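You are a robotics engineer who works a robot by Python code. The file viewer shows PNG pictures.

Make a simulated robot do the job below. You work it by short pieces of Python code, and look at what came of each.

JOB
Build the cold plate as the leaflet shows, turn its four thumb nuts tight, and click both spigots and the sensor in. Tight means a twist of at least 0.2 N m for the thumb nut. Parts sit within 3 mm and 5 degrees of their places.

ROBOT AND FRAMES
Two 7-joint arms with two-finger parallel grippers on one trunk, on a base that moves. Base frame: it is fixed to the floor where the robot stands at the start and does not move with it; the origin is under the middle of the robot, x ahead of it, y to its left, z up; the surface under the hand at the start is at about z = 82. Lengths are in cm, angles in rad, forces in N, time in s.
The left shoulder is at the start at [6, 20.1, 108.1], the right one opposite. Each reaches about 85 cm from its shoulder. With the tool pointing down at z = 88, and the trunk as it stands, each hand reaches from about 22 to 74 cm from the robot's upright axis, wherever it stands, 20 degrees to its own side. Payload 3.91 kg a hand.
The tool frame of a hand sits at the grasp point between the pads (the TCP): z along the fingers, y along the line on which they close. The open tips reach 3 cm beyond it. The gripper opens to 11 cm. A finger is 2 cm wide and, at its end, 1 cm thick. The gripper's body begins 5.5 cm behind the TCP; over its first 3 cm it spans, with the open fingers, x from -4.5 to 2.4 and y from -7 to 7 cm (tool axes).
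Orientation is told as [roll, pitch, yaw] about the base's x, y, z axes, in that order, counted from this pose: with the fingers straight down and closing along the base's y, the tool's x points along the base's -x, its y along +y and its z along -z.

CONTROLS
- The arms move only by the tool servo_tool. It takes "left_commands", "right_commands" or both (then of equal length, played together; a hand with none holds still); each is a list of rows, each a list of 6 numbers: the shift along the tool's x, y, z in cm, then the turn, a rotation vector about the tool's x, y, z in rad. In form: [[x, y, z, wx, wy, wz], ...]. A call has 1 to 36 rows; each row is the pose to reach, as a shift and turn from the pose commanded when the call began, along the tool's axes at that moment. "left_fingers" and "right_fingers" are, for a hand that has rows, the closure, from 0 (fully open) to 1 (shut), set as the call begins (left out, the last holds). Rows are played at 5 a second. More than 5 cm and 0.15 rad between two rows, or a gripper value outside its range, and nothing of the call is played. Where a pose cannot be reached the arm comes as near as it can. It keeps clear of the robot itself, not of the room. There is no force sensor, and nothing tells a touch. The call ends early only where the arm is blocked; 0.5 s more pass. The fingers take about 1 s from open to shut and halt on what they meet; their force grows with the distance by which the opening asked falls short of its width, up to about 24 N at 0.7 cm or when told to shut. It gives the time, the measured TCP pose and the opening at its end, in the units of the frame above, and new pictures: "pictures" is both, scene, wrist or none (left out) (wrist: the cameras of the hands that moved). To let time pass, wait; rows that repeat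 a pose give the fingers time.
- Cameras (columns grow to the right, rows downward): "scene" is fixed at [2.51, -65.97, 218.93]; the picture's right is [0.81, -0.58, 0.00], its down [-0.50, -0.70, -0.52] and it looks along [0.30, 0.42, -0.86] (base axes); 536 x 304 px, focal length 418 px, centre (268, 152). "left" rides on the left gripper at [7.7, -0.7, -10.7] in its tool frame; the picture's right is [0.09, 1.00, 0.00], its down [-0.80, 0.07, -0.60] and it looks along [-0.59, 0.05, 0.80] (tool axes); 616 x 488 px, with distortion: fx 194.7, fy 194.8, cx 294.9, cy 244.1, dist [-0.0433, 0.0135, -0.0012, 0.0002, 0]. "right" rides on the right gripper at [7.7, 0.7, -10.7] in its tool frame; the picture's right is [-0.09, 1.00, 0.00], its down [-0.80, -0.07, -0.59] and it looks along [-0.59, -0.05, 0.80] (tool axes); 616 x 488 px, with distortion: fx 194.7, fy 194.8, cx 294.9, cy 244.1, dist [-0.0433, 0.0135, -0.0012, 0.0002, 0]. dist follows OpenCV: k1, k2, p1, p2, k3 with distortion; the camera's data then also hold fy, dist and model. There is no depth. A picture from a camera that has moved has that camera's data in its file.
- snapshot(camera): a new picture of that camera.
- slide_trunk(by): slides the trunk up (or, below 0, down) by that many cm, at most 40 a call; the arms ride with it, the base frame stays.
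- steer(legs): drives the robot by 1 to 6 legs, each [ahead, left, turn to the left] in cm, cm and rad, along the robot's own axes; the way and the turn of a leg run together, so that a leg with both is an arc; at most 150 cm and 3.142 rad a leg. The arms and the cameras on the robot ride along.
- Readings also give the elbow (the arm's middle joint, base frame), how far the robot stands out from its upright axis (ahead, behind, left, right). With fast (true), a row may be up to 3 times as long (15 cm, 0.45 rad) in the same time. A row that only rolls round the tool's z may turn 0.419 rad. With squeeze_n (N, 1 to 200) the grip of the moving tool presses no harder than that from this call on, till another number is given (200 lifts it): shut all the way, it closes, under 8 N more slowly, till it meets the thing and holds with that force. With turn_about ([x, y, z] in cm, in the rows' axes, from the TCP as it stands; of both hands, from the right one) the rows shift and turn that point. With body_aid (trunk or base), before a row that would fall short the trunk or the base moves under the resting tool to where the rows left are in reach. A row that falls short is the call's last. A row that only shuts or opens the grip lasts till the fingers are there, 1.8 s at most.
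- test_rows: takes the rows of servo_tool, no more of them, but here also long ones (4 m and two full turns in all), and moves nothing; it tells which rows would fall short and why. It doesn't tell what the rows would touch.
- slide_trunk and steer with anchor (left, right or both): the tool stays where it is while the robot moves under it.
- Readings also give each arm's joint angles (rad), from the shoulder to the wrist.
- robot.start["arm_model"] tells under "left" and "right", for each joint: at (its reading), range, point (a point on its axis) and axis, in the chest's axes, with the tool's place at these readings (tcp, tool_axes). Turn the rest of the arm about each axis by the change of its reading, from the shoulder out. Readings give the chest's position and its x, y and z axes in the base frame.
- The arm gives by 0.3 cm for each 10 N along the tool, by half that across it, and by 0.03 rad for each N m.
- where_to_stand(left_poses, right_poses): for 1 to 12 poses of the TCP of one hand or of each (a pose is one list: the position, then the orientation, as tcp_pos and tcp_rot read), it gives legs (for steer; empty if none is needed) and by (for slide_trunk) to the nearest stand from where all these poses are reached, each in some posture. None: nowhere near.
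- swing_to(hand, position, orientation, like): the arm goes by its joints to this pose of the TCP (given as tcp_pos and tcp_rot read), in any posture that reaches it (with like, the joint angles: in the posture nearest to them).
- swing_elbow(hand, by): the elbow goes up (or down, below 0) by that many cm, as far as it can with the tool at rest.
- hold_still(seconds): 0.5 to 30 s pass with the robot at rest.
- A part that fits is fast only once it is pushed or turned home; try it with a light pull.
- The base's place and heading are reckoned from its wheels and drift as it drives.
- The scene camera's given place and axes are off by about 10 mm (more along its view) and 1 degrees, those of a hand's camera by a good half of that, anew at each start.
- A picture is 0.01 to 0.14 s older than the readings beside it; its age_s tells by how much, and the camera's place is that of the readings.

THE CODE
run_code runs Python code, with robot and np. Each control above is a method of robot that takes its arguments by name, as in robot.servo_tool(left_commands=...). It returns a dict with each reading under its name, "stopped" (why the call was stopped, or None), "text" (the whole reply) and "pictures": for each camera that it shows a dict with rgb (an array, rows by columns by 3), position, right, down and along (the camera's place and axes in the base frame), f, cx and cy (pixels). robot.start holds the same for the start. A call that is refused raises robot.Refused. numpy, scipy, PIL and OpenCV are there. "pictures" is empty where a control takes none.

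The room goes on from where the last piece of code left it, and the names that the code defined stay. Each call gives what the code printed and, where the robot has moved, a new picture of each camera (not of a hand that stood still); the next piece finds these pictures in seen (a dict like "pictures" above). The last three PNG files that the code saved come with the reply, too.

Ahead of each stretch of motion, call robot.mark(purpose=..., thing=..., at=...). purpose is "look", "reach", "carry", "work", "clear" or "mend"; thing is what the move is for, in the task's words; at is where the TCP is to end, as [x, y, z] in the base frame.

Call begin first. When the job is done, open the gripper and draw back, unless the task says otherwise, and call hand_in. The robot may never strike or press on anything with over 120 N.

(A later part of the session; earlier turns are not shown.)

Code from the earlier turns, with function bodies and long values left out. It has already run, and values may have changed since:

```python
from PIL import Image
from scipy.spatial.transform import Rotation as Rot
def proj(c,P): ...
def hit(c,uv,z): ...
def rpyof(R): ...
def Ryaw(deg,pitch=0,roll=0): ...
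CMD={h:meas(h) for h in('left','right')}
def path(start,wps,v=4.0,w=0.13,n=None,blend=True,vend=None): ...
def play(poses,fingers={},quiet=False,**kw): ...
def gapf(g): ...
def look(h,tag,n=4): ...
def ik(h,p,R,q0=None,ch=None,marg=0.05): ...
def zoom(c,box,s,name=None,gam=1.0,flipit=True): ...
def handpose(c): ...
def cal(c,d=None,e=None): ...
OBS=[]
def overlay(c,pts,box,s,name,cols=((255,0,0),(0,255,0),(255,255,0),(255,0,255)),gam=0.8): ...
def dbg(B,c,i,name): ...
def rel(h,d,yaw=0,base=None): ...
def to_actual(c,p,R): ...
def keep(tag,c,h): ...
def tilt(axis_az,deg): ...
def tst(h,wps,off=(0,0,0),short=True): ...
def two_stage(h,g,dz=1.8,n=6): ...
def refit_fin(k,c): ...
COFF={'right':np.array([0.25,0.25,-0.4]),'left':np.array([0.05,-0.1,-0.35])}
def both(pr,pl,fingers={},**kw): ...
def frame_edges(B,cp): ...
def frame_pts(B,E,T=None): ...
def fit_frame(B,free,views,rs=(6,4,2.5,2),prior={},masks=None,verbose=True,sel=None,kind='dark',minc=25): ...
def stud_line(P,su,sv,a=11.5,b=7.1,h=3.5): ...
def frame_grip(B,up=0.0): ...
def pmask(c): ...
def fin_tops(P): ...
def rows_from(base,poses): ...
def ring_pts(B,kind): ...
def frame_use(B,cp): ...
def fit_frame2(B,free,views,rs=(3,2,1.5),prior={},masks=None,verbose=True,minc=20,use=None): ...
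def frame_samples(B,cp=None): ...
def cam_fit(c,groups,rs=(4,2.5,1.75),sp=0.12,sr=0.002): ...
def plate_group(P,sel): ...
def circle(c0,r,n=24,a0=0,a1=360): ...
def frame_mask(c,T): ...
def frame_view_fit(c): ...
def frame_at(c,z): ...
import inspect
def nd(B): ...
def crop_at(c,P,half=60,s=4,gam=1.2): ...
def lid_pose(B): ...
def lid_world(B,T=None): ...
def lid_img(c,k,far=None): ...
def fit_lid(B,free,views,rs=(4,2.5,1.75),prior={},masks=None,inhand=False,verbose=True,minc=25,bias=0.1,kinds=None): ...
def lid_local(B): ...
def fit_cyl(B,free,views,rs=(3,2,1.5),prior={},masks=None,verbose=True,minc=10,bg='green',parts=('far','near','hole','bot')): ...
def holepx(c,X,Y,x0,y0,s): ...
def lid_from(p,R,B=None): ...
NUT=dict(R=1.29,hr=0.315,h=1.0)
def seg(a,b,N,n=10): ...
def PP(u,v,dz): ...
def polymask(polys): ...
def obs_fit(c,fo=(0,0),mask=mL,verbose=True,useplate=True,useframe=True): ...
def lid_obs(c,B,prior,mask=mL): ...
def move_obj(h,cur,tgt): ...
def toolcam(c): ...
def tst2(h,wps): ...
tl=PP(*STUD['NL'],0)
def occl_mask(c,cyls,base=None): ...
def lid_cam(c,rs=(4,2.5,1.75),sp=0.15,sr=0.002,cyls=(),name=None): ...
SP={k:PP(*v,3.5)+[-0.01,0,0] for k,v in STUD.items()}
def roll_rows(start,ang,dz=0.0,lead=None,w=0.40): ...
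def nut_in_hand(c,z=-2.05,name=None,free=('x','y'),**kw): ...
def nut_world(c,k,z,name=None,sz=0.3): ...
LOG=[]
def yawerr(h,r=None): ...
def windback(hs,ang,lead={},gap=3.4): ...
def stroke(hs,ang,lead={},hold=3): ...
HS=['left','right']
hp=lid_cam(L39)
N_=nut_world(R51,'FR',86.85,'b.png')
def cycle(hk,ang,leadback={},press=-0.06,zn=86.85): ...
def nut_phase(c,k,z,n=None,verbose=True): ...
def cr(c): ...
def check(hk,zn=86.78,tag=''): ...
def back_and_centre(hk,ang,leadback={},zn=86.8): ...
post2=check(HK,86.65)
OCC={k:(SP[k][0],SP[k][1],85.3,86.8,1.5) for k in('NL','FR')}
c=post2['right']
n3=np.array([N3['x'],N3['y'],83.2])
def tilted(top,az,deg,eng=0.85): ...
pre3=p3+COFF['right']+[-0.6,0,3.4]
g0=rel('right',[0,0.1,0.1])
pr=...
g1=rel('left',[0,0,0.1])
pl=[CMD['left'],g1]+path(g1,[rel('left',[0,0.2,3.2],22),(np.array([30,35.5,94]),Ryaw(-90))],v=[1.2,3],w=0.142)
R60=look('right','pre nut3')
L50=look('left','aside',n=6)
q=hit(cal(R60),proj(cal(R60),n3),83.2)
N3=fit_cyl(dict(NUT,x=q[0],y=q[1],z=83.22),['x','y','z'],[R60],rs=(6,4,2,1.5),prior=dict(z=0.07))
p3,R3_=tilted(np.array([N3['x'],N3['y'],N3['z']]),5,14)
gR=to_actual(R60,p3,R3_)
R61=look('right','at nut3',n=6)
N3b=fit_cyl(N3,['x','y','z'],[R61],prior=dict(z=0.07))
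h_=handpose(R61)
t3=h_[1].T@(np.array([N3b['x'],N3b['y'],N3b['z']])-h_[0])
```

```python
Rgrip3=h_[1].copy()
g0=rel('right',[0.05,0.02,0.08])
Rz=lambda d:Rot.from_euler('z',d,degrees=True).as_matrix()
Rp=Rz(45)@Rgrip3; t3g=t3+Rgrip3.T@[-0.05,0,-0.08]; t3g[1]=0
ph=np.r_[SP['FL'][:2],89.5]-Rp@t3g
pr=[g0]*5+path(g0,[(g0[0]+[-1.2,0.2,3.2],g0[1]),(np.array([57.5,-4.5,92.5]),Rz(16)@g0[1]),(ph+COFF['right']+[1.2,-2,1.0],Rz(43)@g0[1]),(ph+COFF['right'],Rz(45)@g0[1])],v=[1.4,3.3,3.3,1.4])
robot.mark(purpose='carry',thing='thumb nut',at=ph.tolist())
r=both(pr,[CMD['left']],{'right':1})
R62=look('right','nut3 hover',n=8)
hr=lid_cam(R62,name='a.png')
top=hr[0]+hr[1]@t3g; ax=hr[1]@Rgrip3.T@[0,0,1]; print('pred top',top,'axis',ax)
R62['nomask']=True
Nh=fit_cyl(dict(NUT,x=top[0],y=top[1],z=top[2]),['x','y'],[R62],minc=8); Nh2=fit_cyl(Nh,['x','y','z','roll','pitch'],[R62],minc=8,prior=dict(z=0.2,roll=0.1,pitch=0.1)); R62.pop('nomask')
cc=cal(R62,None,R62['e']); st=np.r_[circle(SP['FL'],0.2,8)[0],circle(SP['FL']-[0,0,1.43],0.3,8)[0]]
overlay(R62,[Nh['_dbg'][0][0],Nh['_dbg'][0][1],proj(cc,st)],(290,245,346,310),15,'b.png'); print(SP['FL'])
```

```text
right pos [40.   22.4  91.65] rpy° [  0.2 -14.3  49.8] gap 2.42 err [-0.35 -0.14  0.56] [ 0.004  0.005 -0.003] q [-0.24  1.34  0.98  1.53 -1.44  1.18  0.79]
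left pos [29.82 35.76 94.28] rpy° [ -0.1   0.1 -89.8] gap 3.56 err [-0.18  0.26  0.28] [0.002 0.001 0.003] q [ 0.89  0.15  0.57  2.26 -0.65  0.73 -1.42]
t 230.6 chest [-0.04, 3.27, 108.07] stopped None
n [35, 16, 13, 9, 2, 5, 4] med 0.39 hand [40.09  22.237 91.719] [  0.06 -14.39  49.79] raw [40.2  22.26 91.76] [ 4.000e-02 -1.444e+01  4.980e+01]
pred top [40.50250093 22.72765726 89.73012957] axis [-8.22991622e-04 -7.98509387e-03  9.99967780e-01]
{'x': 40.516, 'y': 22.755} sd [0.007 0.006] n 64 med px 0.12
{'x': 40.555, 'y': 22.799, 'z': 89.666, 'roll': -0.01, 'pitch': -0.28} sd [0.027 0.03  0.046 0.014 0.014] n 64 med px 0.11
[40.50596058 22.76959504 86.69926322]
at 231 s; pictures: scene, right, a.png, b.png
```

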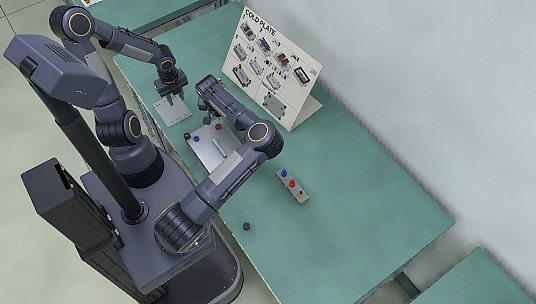

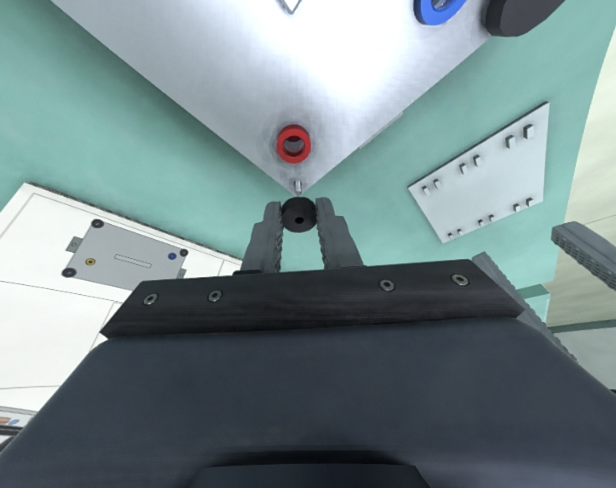

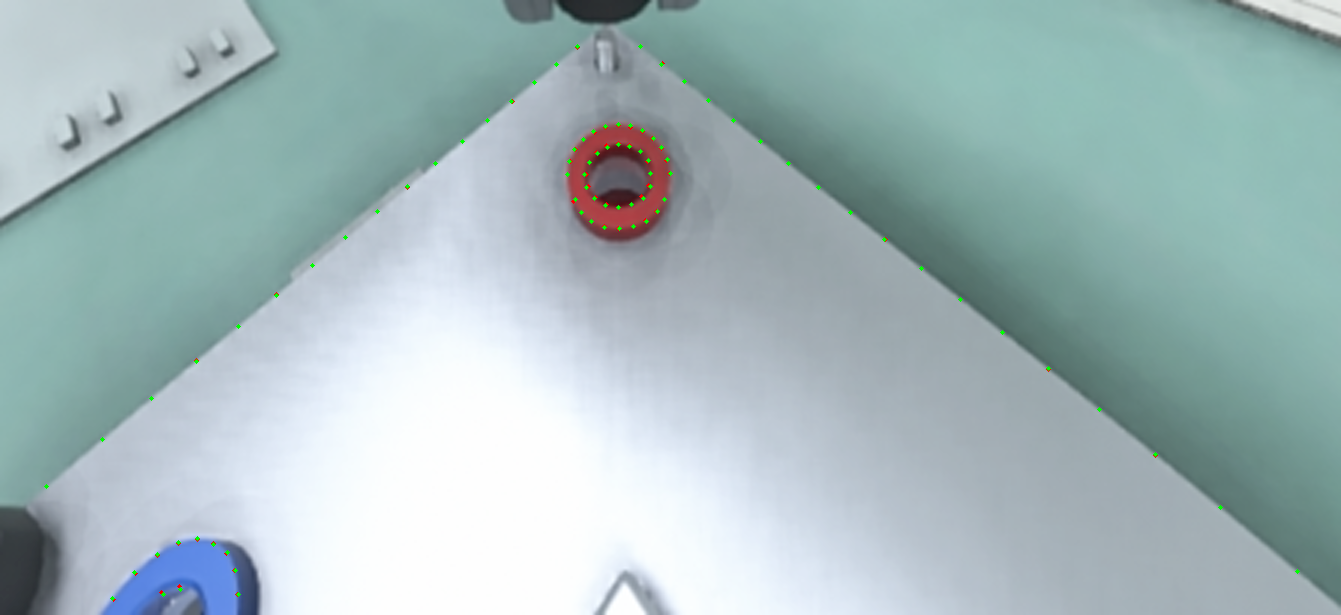

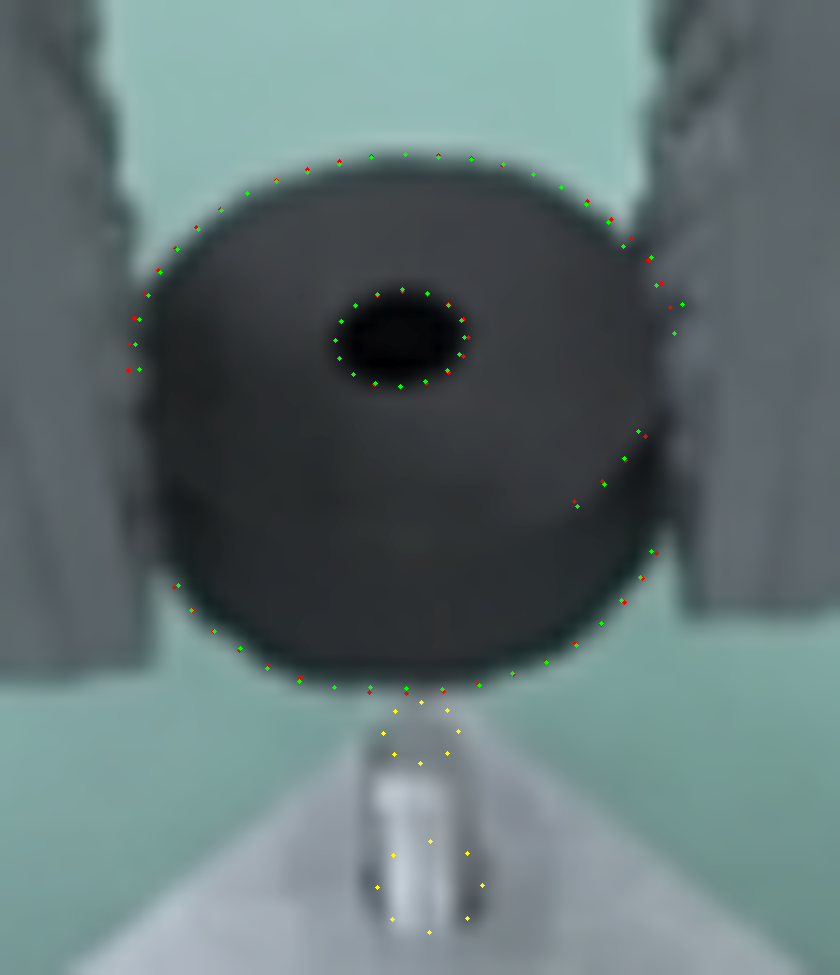

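```python
g=rel('right',[0.0,0.015,-2.35])
robot.mark(purpose='carry',thing='thumb nut',at=g[0].tolist())
r=play({'right':path(CMD['right'],[(g[0]+[0,0,1.1],g[1]),g],v=[0.6,0.3],n=7)})
R63=look('right','nut3 on stud',n=6); hr=lid_cam(R63)
top=hr[0]+hr[1]@(R62['hp'][1].T@(np.array([Nh['x'],Nh['y'],Nh['z']])-R62['hp'][0])); print(top)
R63['nomask']=True
Nh2=fit_cyl(dict(NUT,x=top[0],y=top[1],z=top[2]),['x','y','roll','pitch'],[R63],minc=8,prior=dict(roll=0.1,pitch=0.1)); R63.pop('nomask'); dbg(Nh2,R63,0,'a.png')
```

```text
right pos [40.09 22.3  89.2 ] rpy° [  0.2 -14.3  49.8] gap 2.34 err [-0.26 -0.26  0.46] [ 0.004  0.005 -0.003] q [-0.23  1.38  0.96  1.53 -1.48  1.15  0.81]
t 232.2 chest [-0.05, 3.31, 107.81] stopped None
n [29, 16, 13, 6, 1, 4, 4] med 0.47 hand [40.103 22.256 89.301] [  0.19 -14.37  49.83] raw [40.2  22.38 89.4 ] [  0.14 -14.32  49.83]
[40.52393534 22.77580551 87.31199289]
{'x': 40.541, 'y': 22.807, 'roll': 1.02, 'pitch': -0.77} sd [0.009 0.007 0.012 0.014] n 63 med px 0.13
at 232 s; pictures: scene, right, a.png
```

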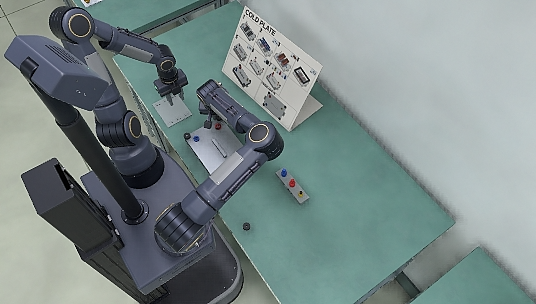

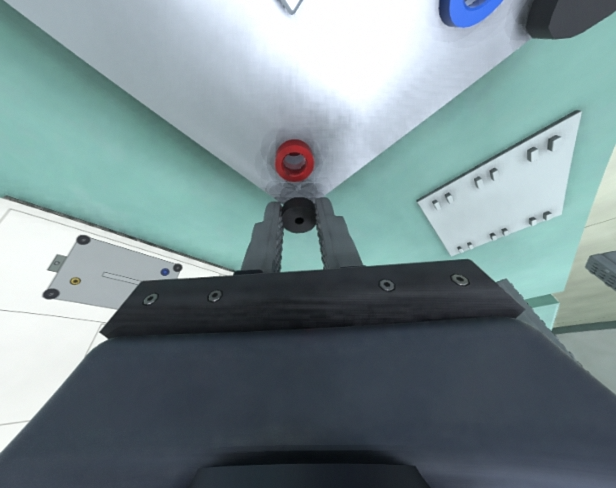

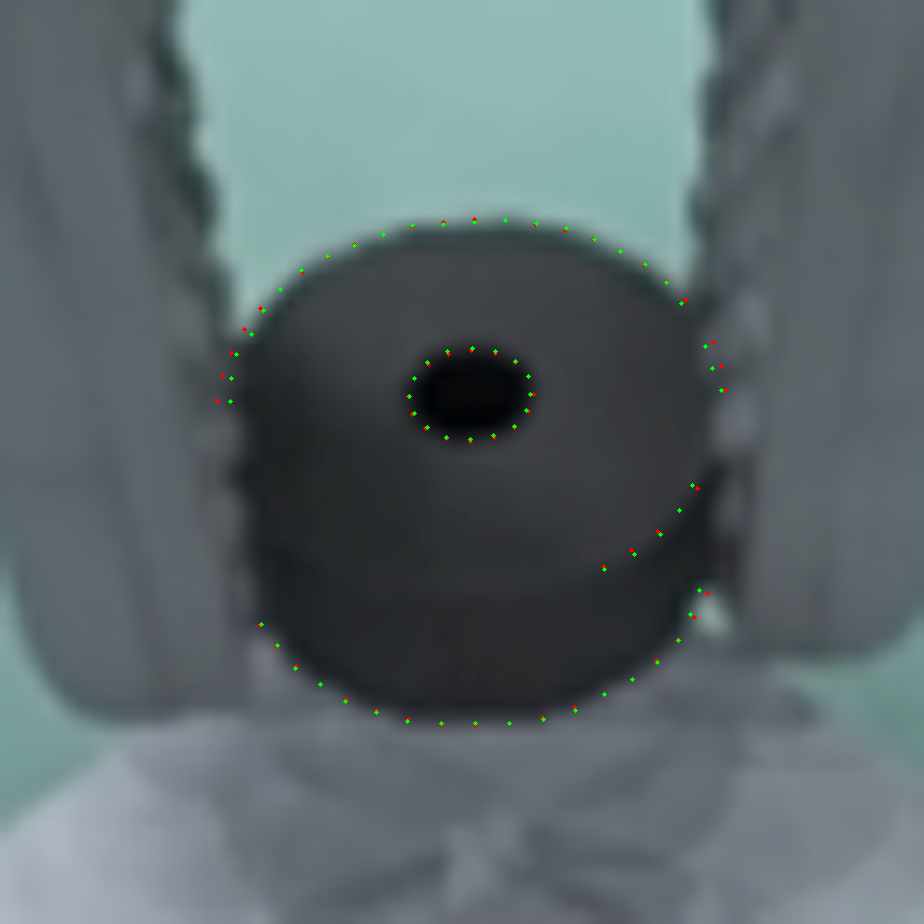

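```python
cs=[c for c in OBS if c.get('hand')=='right' and 'hp' in c and abs(np.degrees(rpyof(c['hp'][1])[2])+55.5)<1]
c=cs[-1]; q=hit(cal(c,None,c['e']),np.array([104.,271]),83.2); N1=fit_cyl(dict(NUT,x=q[0],y=q[1],z=83.2),['x','y'],[c],rs=(6,4,2,1.5))
n1=np.array([N1['x'],N1['y'],83.2])
g0=rel('right',[0,0,0.1]); pre1=n1+[0,0,5.2]+COFF['right']
pr=[CMD['right'],g0]+path(g0,[rel('right',[-0.5,-0.8,3.6],4),(np.array([28.5,-12,92.6]),Ryaw(138)),(pre1,Ryaw(160))],v=[1.3,3.2,2.2],w=0.14)
tl=np.r_[SP['FL'][:2],89.4]+[0.1,-0.1,-0.28]
pl=path(CMD['left'],[(np.array([32,33,94]),Ryaw(-25)),(tl+[0,0,2.6],Ryaw(88)),(tl,Ryaw(116))],v=[3,3,0.7],w=0.143)
print(len(pr),len(pl))
robot.mark(purpose='reach',thing='thumb nuts',at=tl.tolist())
r=both(pr,pl,{'right':gapf(4.6),'left':gapf(4.0)})
R64=look('right','pre nut1',n=6); L51=look('left','at nut3',n=6)
N1=fit_cyl(dict(N1,z=83.22),['x','y','z'],[R64],rs=(6,4,2,1.5),prior=dict(z=0.07)); dbg(N1,R64,0,'a.png'); print(handpose(R64)[0])
hp=lid_cam(L51); N_=nut_world(L51,'FL',87.0,'b.png'); print(hp[1].T@(np.array([N_['x'],N_['y'],N_['z']])-hp[0]))
```

```text
Traceback (most recent call last):
  File "code118", line 2, in <module>
    cs=[c for c in OBS if c.get('hand')=='right' and 'hp' in c and abs(np.degrees(rpyof(c['hp'][1])[2])+55.5)<1]
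                          ^^^^^
AttributeError: 'tuple' object has no attribute 'get'
at 232 s; pictures: none, as the robot has not moved
```

```python
def allpics():
    return [next(x for x in o if isinstance(x,dict) and 'rgb' in x) for o in OBS if any(isinstance(x,dict) and 'rgb' in x for x in o)]
cs=[c for c in allpics() if c.get('hand')=='right' and abs(np.degrees(rpyof(handpose(c)[1])[2])+55.5)<1]
c=cs[-1]; q=hit(cal(c,None,c.get('e')),np.array([104.,271]),83.2); N1=fit_cyl(dict(NUT,x=q[0],y=q[1],z=83.2),['x','y'],[c],rs=(6,4,2,1.5))
n1=np.array([N1['x'],N1['y'],83.2]); assert np.linalg.norm(n1[:2]-[25.5,-18.9])<0.8
g0=rel('right',[0,0,0.1]); pre1=n1+[0,0,5.2]+COFF['right']
pr=[CMD['right'],g0]+path(g0,[rel('right',[-0.5,-0.8,3.6],4),(np.array([28.5,-12,92.6]),Ryaw(138)),(pre1,Ryaw(160))],v=[1.3,3.2,2.2],w=0.14)
tl=np.r_[SP['FL'][:2],89.4]+[0.1,-0.1,-0.28]
pl=path(CMD['left'],[(np.array([32,33,94]),Ryaw(-25)),(tl+[0,0,2.6],Ryaw(88)),(tl,Ryaw(116))],v=[3,3,0.7],w=0.143)
print(len(pr),len(pl))
robot.mark(purpose='reach',thing='thumb nuts',at=tl.tolist())
r=both(pr,pl,{'right':gapf(4.6),'left':gapf(4.0)})
R64=look('right','pre nut1',n=6); L51=look('left','at nut3',n=6)
N1=fit_cyl(dict(N1,z=83.22),['x','y','z'],[R64],rs=(6,4,2,1.5),prior=dict(z=0.07)); dbg(N1,R64,0,'a.png'); print(handpose(R64)[0])
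hp=lid_cam(L51); N_=nut_world(L51,'FL',87.0,'b.png'); print(hp[1].T@(np.array([N_['x'],N_['y'],N_['z']])-hp[0]))
```

```text
Traceback (most recent call last):
  File "code119", line 5, in <module>
    c=cs[-1]; q=hit(cal(c,None,c.get('e')),np.array([104.,271]),83.2); N1=fit_cyl(dict(NUT,x=q[0],y=q[1],z=83.2),['x','y'],[c],rs=(6,4,2,1.5))
      ~~^^^^
IndexError: list index out of range
at 232 s; pictures: none, as the robot has not moved
```

```python
cs=[c for c in LOG if c.get('hand')=='right' and abs(np.degrees(rpyof(handpose(c)[1])[2])+55.5)<1]
c=cs[-1]; q=hit(cal(c,None,c.get('e')),np.array([104.,271]),83.2); N1=fit_cyl(dict(NUT,x=q[0],y=q[1],z=83.2),['x','y'],[c],rs=(6,4,2,1.5))
n1=np.array([N1['x'],N1['y'],83.2]); assert np.linalg.norm(n1[:2]-[25.5,-18.9])<0.8
g0=rel('right',[0,0,0.1]); pre1=n1+[0,0,5.2]+COFF['right']
pr=[CMD['right'],g0]+path(g0,[rel('right',[-0.5,-0.8,3.6],4),(np.array([28.5,-12,92.6]),Ryaw(138)),(pre1,Ryaw(160))],v=[1.3,3.2,2.2],w=0.14)
tl=np.r_[SP['FL'][:2],89.4]+[0.1,-0.1,-0.28]
pl=path(CMD['left'],[(np.array([32,33,94]),Ryaw(-25)),(tl+[0,0,2.6],Ryaw(88)),(tl,Ryaw(116))],v=[3,3,0.7],w=0.143)
print(len(pr),len(pl))
robot.mark(purpose='reach',thing='thumb nuts',at=tl.tolist())
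r=both(pr,pl,{'right':gapf(4.6),'left':gapf(4.0)})
R64=look('right','pre nut1',n=6); L51=look('left','at nut3',n=6)
N1=fit_cyl(dict(N1,z=83.22),['x','y','z'],[R64],rs=(6,4,2,1.5),prior=dict(z=0.07)); dbg(N1,R64,0,'a.png'); print(handpose(R64)[0])
hp=lid_cam(L51); N_=nut_world(L51,'FL',87.0,'b.png'); print(hp[1].T@(np.array([N_['x'],N_['y'],N_['z']])-hp[0]))
```

```text
{'x': 25.345, 'y': -19.092} sd [0.009 0.011] n 76 med px 0.11
22 27
right pos [ 25.2  -19.    88.49] rpy° [ -0.3  -0.2 159.8] gap 4.62 err [-0.4  -0.16  0.49] [ 0.006  0.001 -0.004] q [ 1.2   1.    1.39  2.54 -1.47  1.34 -1.52]
left pos [40.53 22.65 89.42] rpy° [-1.000e-01 -2.000e-01  1.159e+02] gap 3.95 err [-0.08 -0.02  0.3 ] [ 0.004  0.001 -0.003] q [-0.03  0.58  0.01  2.02 -0.61  0.65  2.57]
t 238.7 chest [-0.02, 3.2, 107.88] stopped None
{'x': 25.446, 'y': -18.706, 'z': 83.2} sd [0.016 0.009 0.041] n 67 med px 0.09
[ 25.26921497 -18.98174013  88.47611339]
n [36, 10, 6, 8, 16, 9, 11] med 0.52 hand [40.683 22.735 89.178] [  0.49  -0.33 115.97] raw [40.46 22.76 89.34] [ 3.0000e-02 -2.9000e-01  1.1599e+02]
{'x': 40.401, 'y': 22.922, 'z': 86.825} sd [0.017 0.024 0.047] n 70 med px 0.13
[-0.27806811  0.15167336  2.35673178]
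at 239 s; pictures: scene, right, left, a.png, b.png
```

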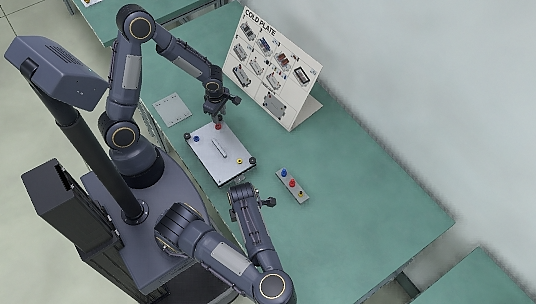

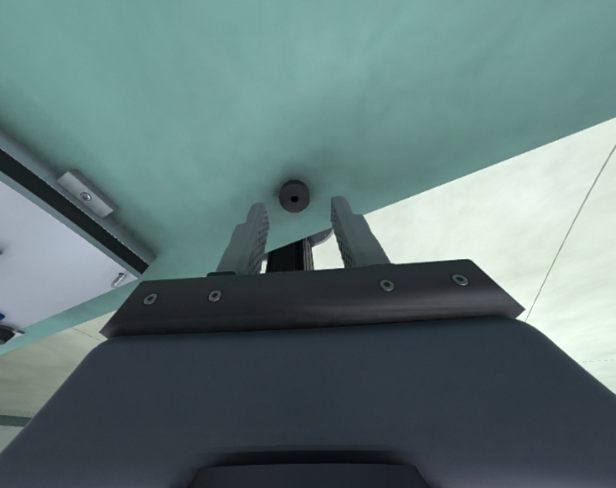

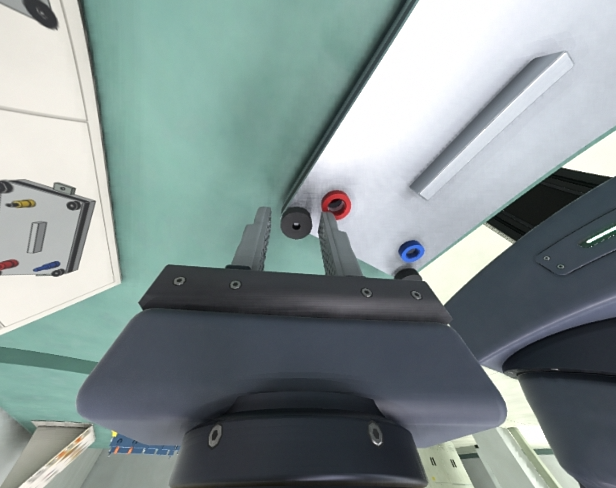

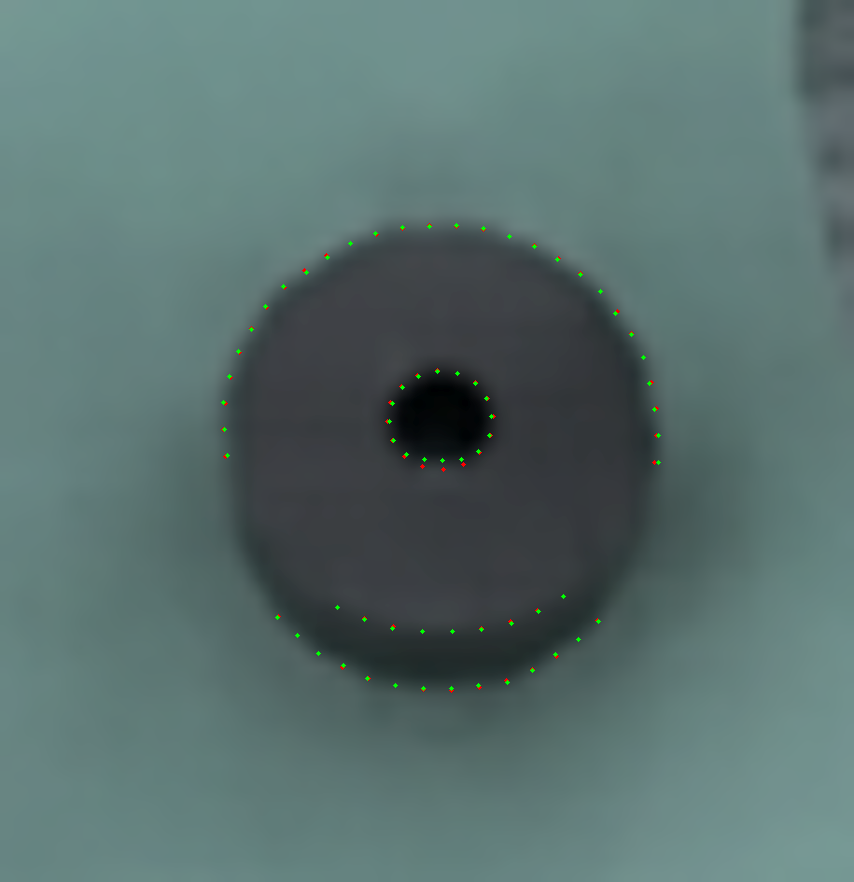

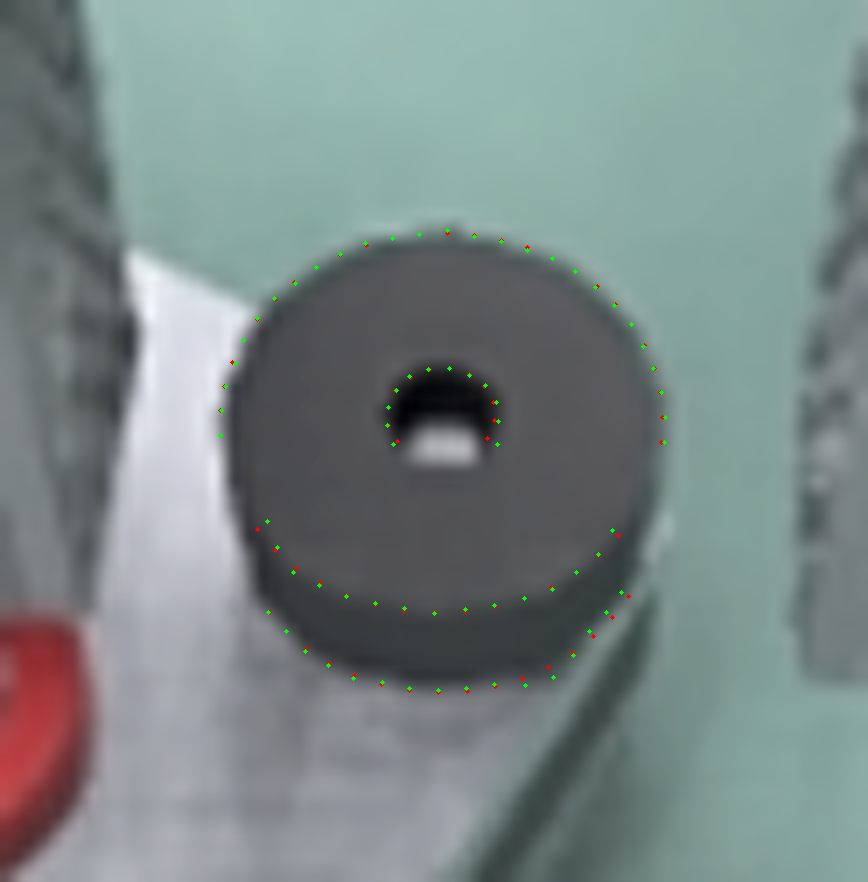

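```python
gR=to_actual(R64,[N1['x'],N1['y'],N1['z']+2.05],Ryaw(160))
pr=two_stage('right',gR,dz=1.5,n=5)
pl=path(CMD['left'],[rel('left',[-0.2,0.15,-0.12],10)],n=3)
robot.mark(purpose='reach',thing='thumb nuts',at=gR[0].tolist())
r=both(pr,pl)
R65=look('right','at nut1',n=6); L52=look('left','at nut3',n=6)
N1b=fit_cyl(N1,['x','y','z'],[R65],prior=dict(z=0.07)); h_=handpose(R65); t1=h_[1].T@(np.array([N1b['x'],N1b['y'],N1b['z']])-h_[0]); print(h_[0],t1)
hp=lid_cam(L52); N_=nut_world(L52,'FL',87.0); print(hp[1].T@(np.array([N_['x'],N_['y'],N_['z']])-hp[0])); nut_phase(L52,'FL',87,12)
```

```text
right pos [ 25.48 -18.83  85.07] rpy° [  0.   -0.2 160.1] gap 4.62 err [-0.29 -0.26  0.3 ] [ 0.006  0.005 -0.003] q [ 1.16  1.08  1.22  2.53 -1.64  1.31 -1.47]
left pos [40.21 22.9  89.34] rpy° [-1.000e-01  2.000e-01  1.259e+02] gap 3.95 err [-0.2   0.08  0.34] [-0.003 -0.003 -0.001] q [-0.07  0.57 -0.04  2.03 -0.58  0.63  2.71]
t 240.1 chest [-0.01, 3.2, 107.88] stopped None
{'x': 25.506, 'y': -18.653, 'z': 83.334} sd [0.019 0.009 0.036] n 61 med px 0.10
[ 25.52905025 -18.6745485   85.28659688] [-0.02247964 -0.01080327  1.95316424]
n [33, 7, 4, 7, 12, 5, 11] med 0.67 hand [40.405 22.91  89.115] [3.00e-01 8.00e-02 1.26e+02] raw [40.18 22.78 89.44] [-4.0000e-02  6.0000e-02  1.2593e+02]
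{'x': 40.395, 'y': 22.9, 'z': 86.868} sd [0.018 0.019 0.043] n 69 med px 0.11
[-8.32525312e-05  2.63844205e-03  2.24672344e+00]
FL z 86.87 yaw 125.9 n 113 {12: (0.004, 0.0, 24.1)}
at 240 s; pictures: scene, right, left
```

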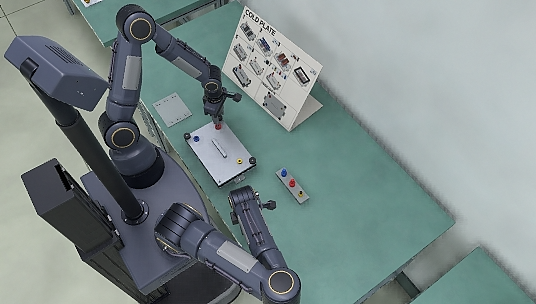

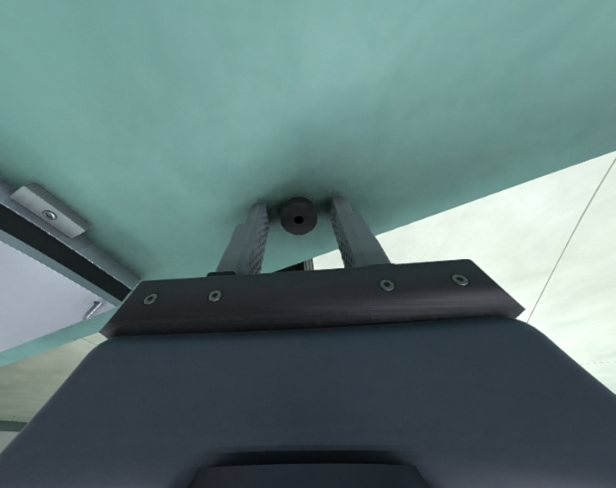

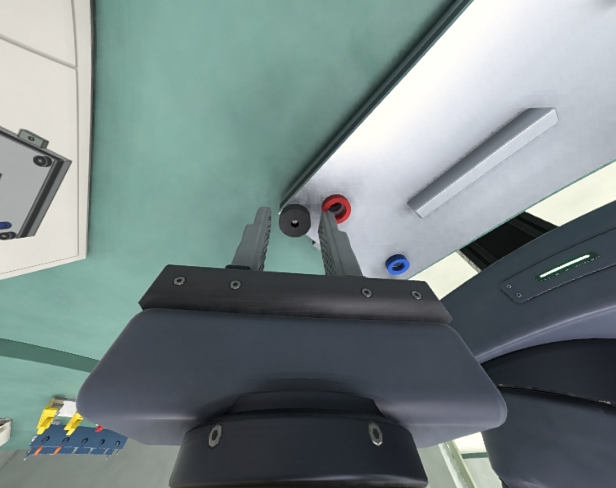

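```python
l0=rel('left',[0.03,0.0,0])
pl=[l0]*4+roll_rows(l0,5.5,lead=[0,0,-0.2])
tr=np.r_[SP['NR'][:2],92.6]+COFF['right']
g0=rel('right',[0,0,0.04])
pr=[g0]*5+path(g0,[rel('right',[0,0.8,4.2],16),(tr+[-0.2,-4,0],Ryaw(232)),(tr,Ryaw(250))],v=[1.6,3,2],w=0.143)
print(len(pr),len(pl))
robot.mark(purpose='work',thing='thumb nuts',at=tr.tolist())
r=both(pr,pl,{'right':1,'left':1})
R66=look('right','nut1 hover',n=8); post=check({'left':'FL'},86.95)
OCC['FL']=(SP['FL'][0],SP['FL'][1],85.3,87.1,1.5)
hr=lid_cam(R66,name='a.png'); tnR=nut_in_hand(R66,z=-2.0); print('R nut top',hr[0]+hr[1]@tnR,'stud',SP['NR'])
cc=cal(R66,None,R66['e']); st=np.r_[circle(SP['NR'],0.2,8)[0],circle(SP['NR']-[0,0,1.43],0.3,8)[0]]
overlay(R66,[proj(cc,st)],(302,275,334,307),26,'b.png')
```

```text
19 20
right pos [26.33 -0.24 92.71] rpy° [-5.000e-01 -1.000e-01 -1.101e+02] gap 2.34 err [-0.27 -0.23  0.51] [ 0.001  0.009 -0.001] q [ 0.3   1.23  1.34  2.3  -1.33  1.5  -2.46]
left pos [40.28 22.89 89.27] rpy° [  0.3  -0.2 171.1] gap 2.45 err [-0.16  0.07  0.47] [-0.005  0.004  0.004] q [ 0.68  0.81  0.93  2.02 -1.2   1.08 -2.32]
t 245.1 chest [-0.03, 3.12, 107.88] stopped None
n [44, 0, 0, 0, 0, 0, 0, 16, 13, 11] med 0.43 hand [40.392 22.886 89.091] [  0.49  -0.21 171.4 ] raw [40.32 22.82 89.16] [  0.24  -0.23 171.29]
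FL z 86.85 yaw 171.3 n 101 {12: (0.01, 12.3, 21.1)}
   left twist 0.0037 gap 2.45
n [35, 16, 13, 11] med 0.37 hand [26.261 -0.214 92.696] [-2.9000e-01 -2.0000e-02 -1.1016e+02] raw [26.37 -0.13 92.68] [-4.5000e-01 -8.0000e-02 -1.1002e+02]
{'x': -0.042, 'y': 0.014} sd [0.006 0.007] n 51 med px 0.12
R nut top [26.27913221 -0.1764814  90.69631849] stud [26.35354099 -0.2597128  86.69926322]
at 245 s; pictures: scene, right, left, a.png, b.png
```

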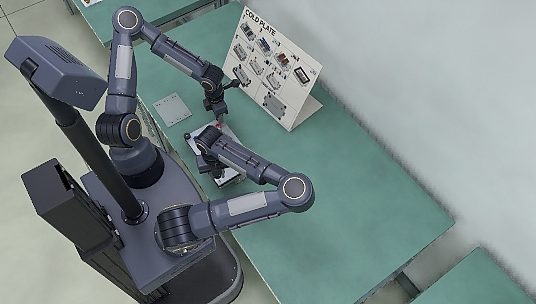

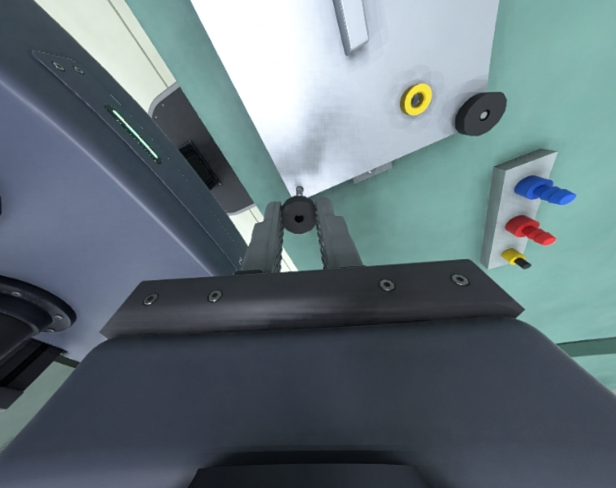

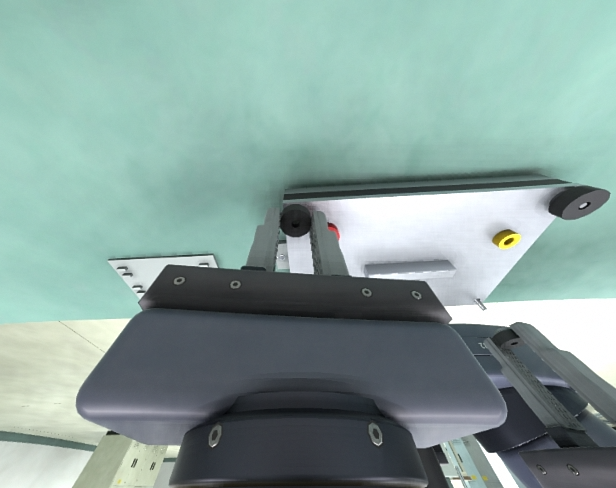

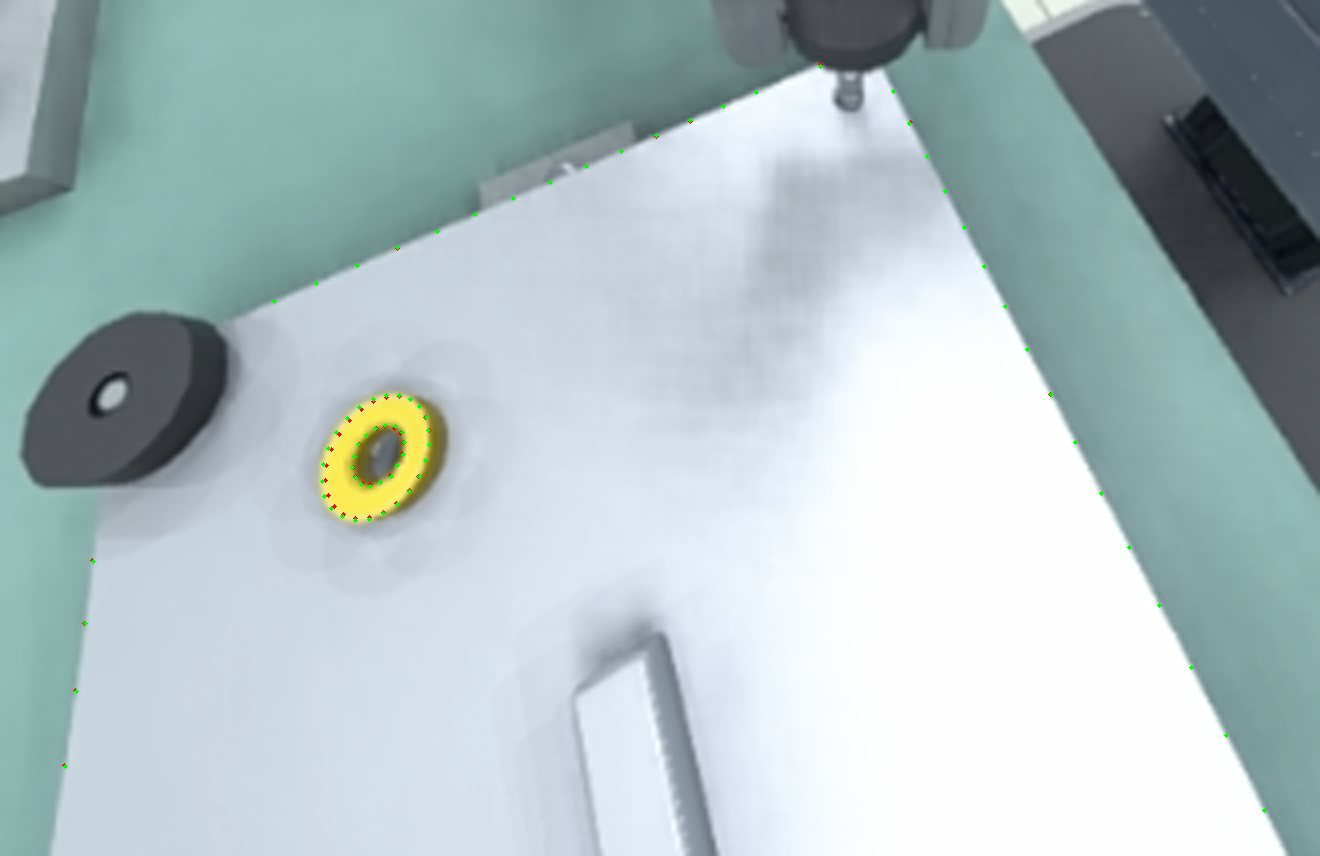

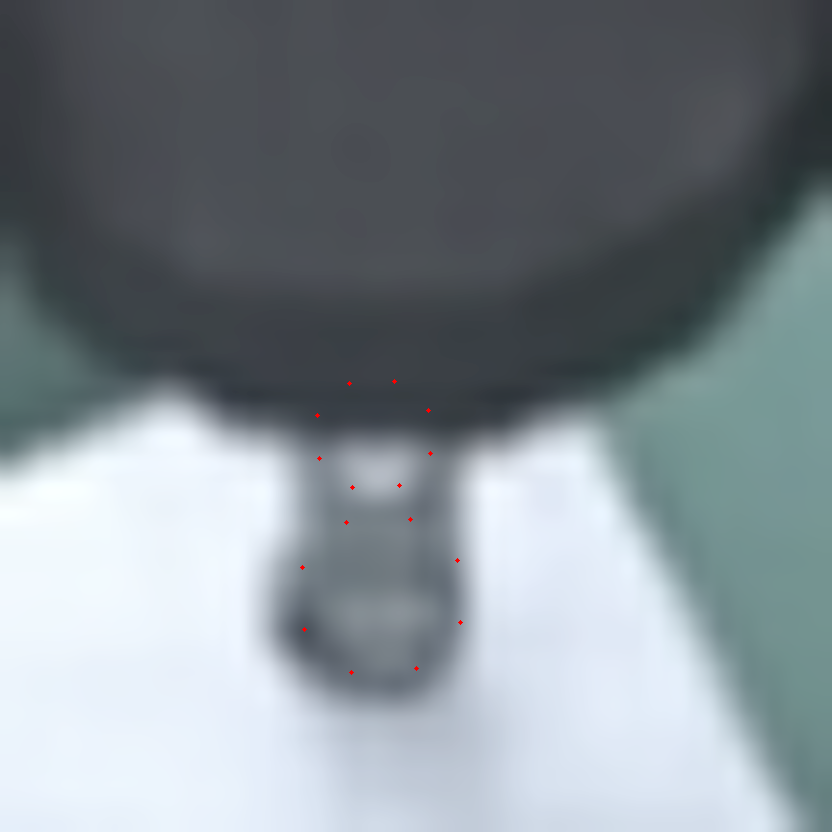

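```python
Rt=Ryaw(264)
gR=to_actual(R66,np.r_[SP['NR'][:2],86.88]-Rt@tnR,Rt)
pr=path(CMD['right'],[(gR[0]+[0,0,1.9],gR[1]),gR],v=[0.5,0.25],n=13)
pl=[rel('left',[0,0,0.08]),rel('left',[0,0,0.16])]; pl=pl+roll_rows(pl[-1],-5.5)
robot.mark(purpose='work',thing='thumb nuts',at=gR[0].tolist())
r=both(pr,pl,{'left':gapf(3.4)})
R67=look('right','nut1 on stud',n=6); L53=look('left','wound back',n=6)
hr=lid_cam(R67); tnR=nut_in_hand(R67,z=-2.0); print('R nut top',hr[0]+hr[1]@tnR,'stud',SP['NR'])
OCC.pop('FL'); hp=lid_cam(L53); N_=nut_world(L53,'FL',86.9); print(hp[1].T@(np.array([N_['x'],N_['y'],N_['z']])-hp[0])); nut_phase(L53,'FL',87,12)
Image.fromarray(np.hstack([cr(c) for c in(L52,L53,R67)])).save('a.png')
```

```text
right pos [26.38 -0.36 89.03] rpy° [ -0.4   0.  -96.3] gap 2.34 err [-0.3  -0.26  0.65] [ 0.001  0.012 -0.007] q [ 0.32  1.32  1.24  2.31 -1.47  1.48 -2.68]
left pos [40.29 22.88 89.26] rpy° [3.000e-01 1.000e-01 1.263e+02] gap 3.41 err [-0.15  0.06  0.3 ] [-0.004  0.003  0.005] q [-0.06  0.57 -0.03  2.03 -0.58  0.64  2.72]
t 249.2 chest [0.0, 3.23, 107.96] stopped None
n [29, 16, 12, 12] med 0.4 hand [26.303 -0.37  89.022] [-1.100e-01  1.000e-02 -9.621e+01] raw [26.37 -0.26 89.2 ] [-3.100e-01 -1.000e-02 -9.621e+01]
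{'x': -0.047, 'y': 0.006} sd [0.006 0.007] n 47 med px 0.14
R nut top [26.31001377 -0.32367318 87.02246033] stud [26.35354099 -0.2597128  86.69926322]
n [33, 9, 6, 8, 11, 4, 11] med 0.59 hand [40.457 22.941 89.071] [5.3000e-01 5.0000e-02 1.2635e+02] raw [40.26 22.92 89.25] [ 2.1000e-01 -8.0000e-02  1.2624e+02]
{'x': 40.406, 'y': 22.885, 'z': 86.79} sd [0.02  0.02  0.047] n 69 med px 0.12
[0.01315657 0.05393091 2.28179456]
FL z 86.79 yaw 126.2 n 111 {12: (0.009, 12.6, 6.4)}
at 249 s; pictures: scene, right, left, a.png
```

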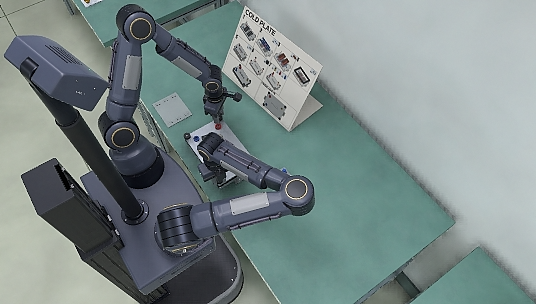

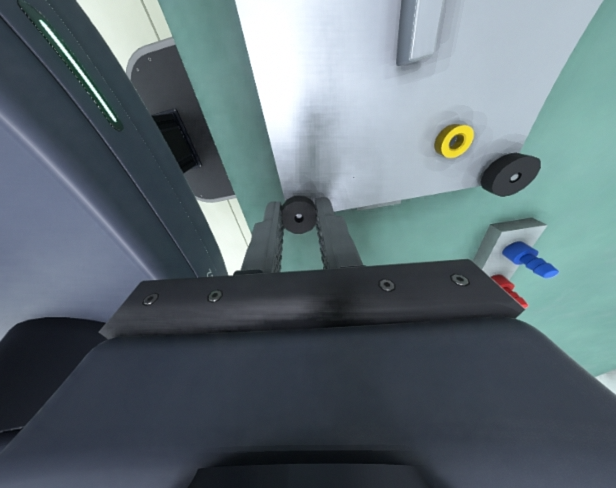

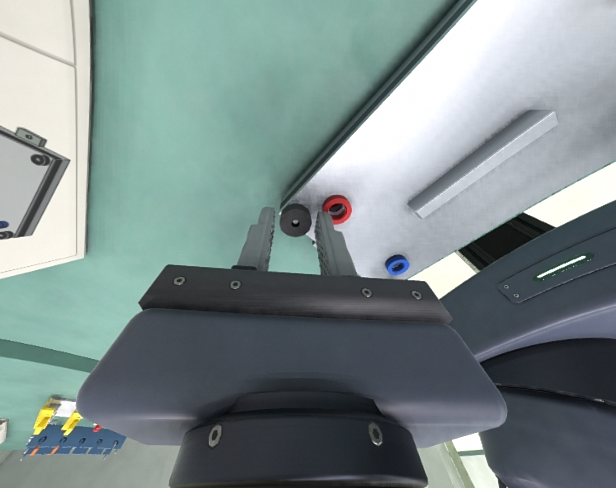

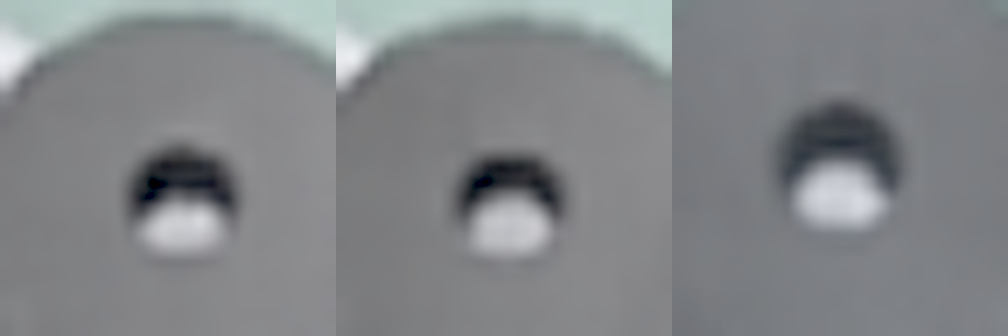

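```python
HK={'left':'FL','right':'NR'}; ANG={'left':5.6,'right':5.5}
def stroke(hs,ang,lead={},hold=3):
    ps={h:[CMD[h]]*hold+roll_rows(CMD[h],ang[h],lead=lead.get(h)) for h in hs}
    t=robot.test_rows(**{h+'_commands':rows_from(CMD[h],ps[h]) for h in hs})['text']; assert t.startswith('every'),t
    return play(ps,{h:1 for h in hs})
robot.mark(purpose='work',thing='thumb nuts',at=CMD['right'][0].tolist())
stroke(HS,ANG,{'left':[0,0,-0.05],'right':[0,0.02,-0.03]}); post=check(HK,86.9)
pre=back_and_centre(HK,ANG,{'left':[0,0,0.07],'right':[0,0.02,0.12]},86.85)
Image.fromarray(np.vstack([np.hstack([zoom(d[h],(290,238,350,298),9,None,0.55) for d in(post,pre)]) for h in HS])).save('a.png')
```

```text
left pos [40.57 22.83 89.17] rpy° [  0.2   0.2 164.9] gap 2.32 err [0.13 0.01 0.26] [-0.005 -0.003 -0.004] q [ 0.7   0.83  0.95  2.03 -1.23  1.09 -2.41]
right pos [26.3  -0.33 88.88] rpy° [  0.2  -0.1 -51.1] gap 2.34 err [-0.38 -0.25  0.53] [ 0.002  0.001 -0.001] q [ 0.19  1.07  1.03  2.32 -1.38  1.18  2.78]
t 253.8 chest [0.06, 3.14, 108.09] stopped None
n [42, 0, 0, 0, 0, 0, 0, 16, 13, 11] med 0.41 hand [40.548 22.857 88.976] [  0.44   0.28 165.2 ] raw [40.34 22.82 89.11] [  0.17   0.22 165.02]
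FL z 86.78 yaw 165.0 n 100 {12: (0.01, 13.6, 28.6)}
   left twist -0.0043 gap 2.32
n [26, 16, 8, 12] med 0.32 hand [26.433 -0.449 88.77 ] [  0.75  -0.22 -50.81] raw [26.48 -0.34 89.05] [  0.22  -0.23 -51.08]
NR z 86.72 yaw -51.1 n 99 {12: (0.014, 18.7, 9.8)}
   right twist -0.0014 gap 2.34
left pos [40.33 23.13 89.19] rpy° [-1.000e-01 -2.000e-01  1.261e+02] gap 3.43 err [-0.11  0.31  0.21] [0.004 0.001 0.001] q [-0.07  0.57 -0.04  2.03 -0.58  0.64  2.72]
right pos [26.24 -0.29 88.93] rpy° [  0.    0.1 -95.9] gap 3.43 err [-0.44 -0.23  0.46] [ 0.001  0.005 -0.001] q [ 0.32  1.32  1.24  2.31 -1.47  1.48 -2.68]
t 258.5 chest [0.05, 3.38, 107.86] stopped None
n [33, 9, 5, 8, 12, 5, 11] med 0.7 hand [40.392 23.003 89.073] [  0.33  -0.17 126.13] raw [40.23 22.91 89.33] [ 1.0000e-02 -2.5000e-01  1.2603e+02]
{'x': 40.403, 'y': 22.876, 'z': 86.692} sd [0.02  0.02  0.047] n 67 med px 0.15
FL z 86.69 yaw 126.0 n 112 {12: (0.01, 6.9, 0.9)}
   left nut in tool [0.12 0.05 2.38] twist 0.0009
n [30, 16, 12, 12] med 0.28 hand [26.363 -0.2   88.993] [ 2.000e-01 -1.000e-02 -9.592e+01] raw [26.39 -0.14 89.03] [ 1.000e-02 -1.000e-01 -9.587e+01]
{'x': 26.32, 'y': -0.324, 'z': 86.933} sd [0.006 0.019 0.035] n 68 med px 0.13
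NR z 86.93 yaw -95.9 n 112 {12: (0.006, 17.6, 23.5)}
   right nut in tool [-0.13 -0.04  2.06] twist -0.0012
at 259 s; pictures: scene, right, a.png
```

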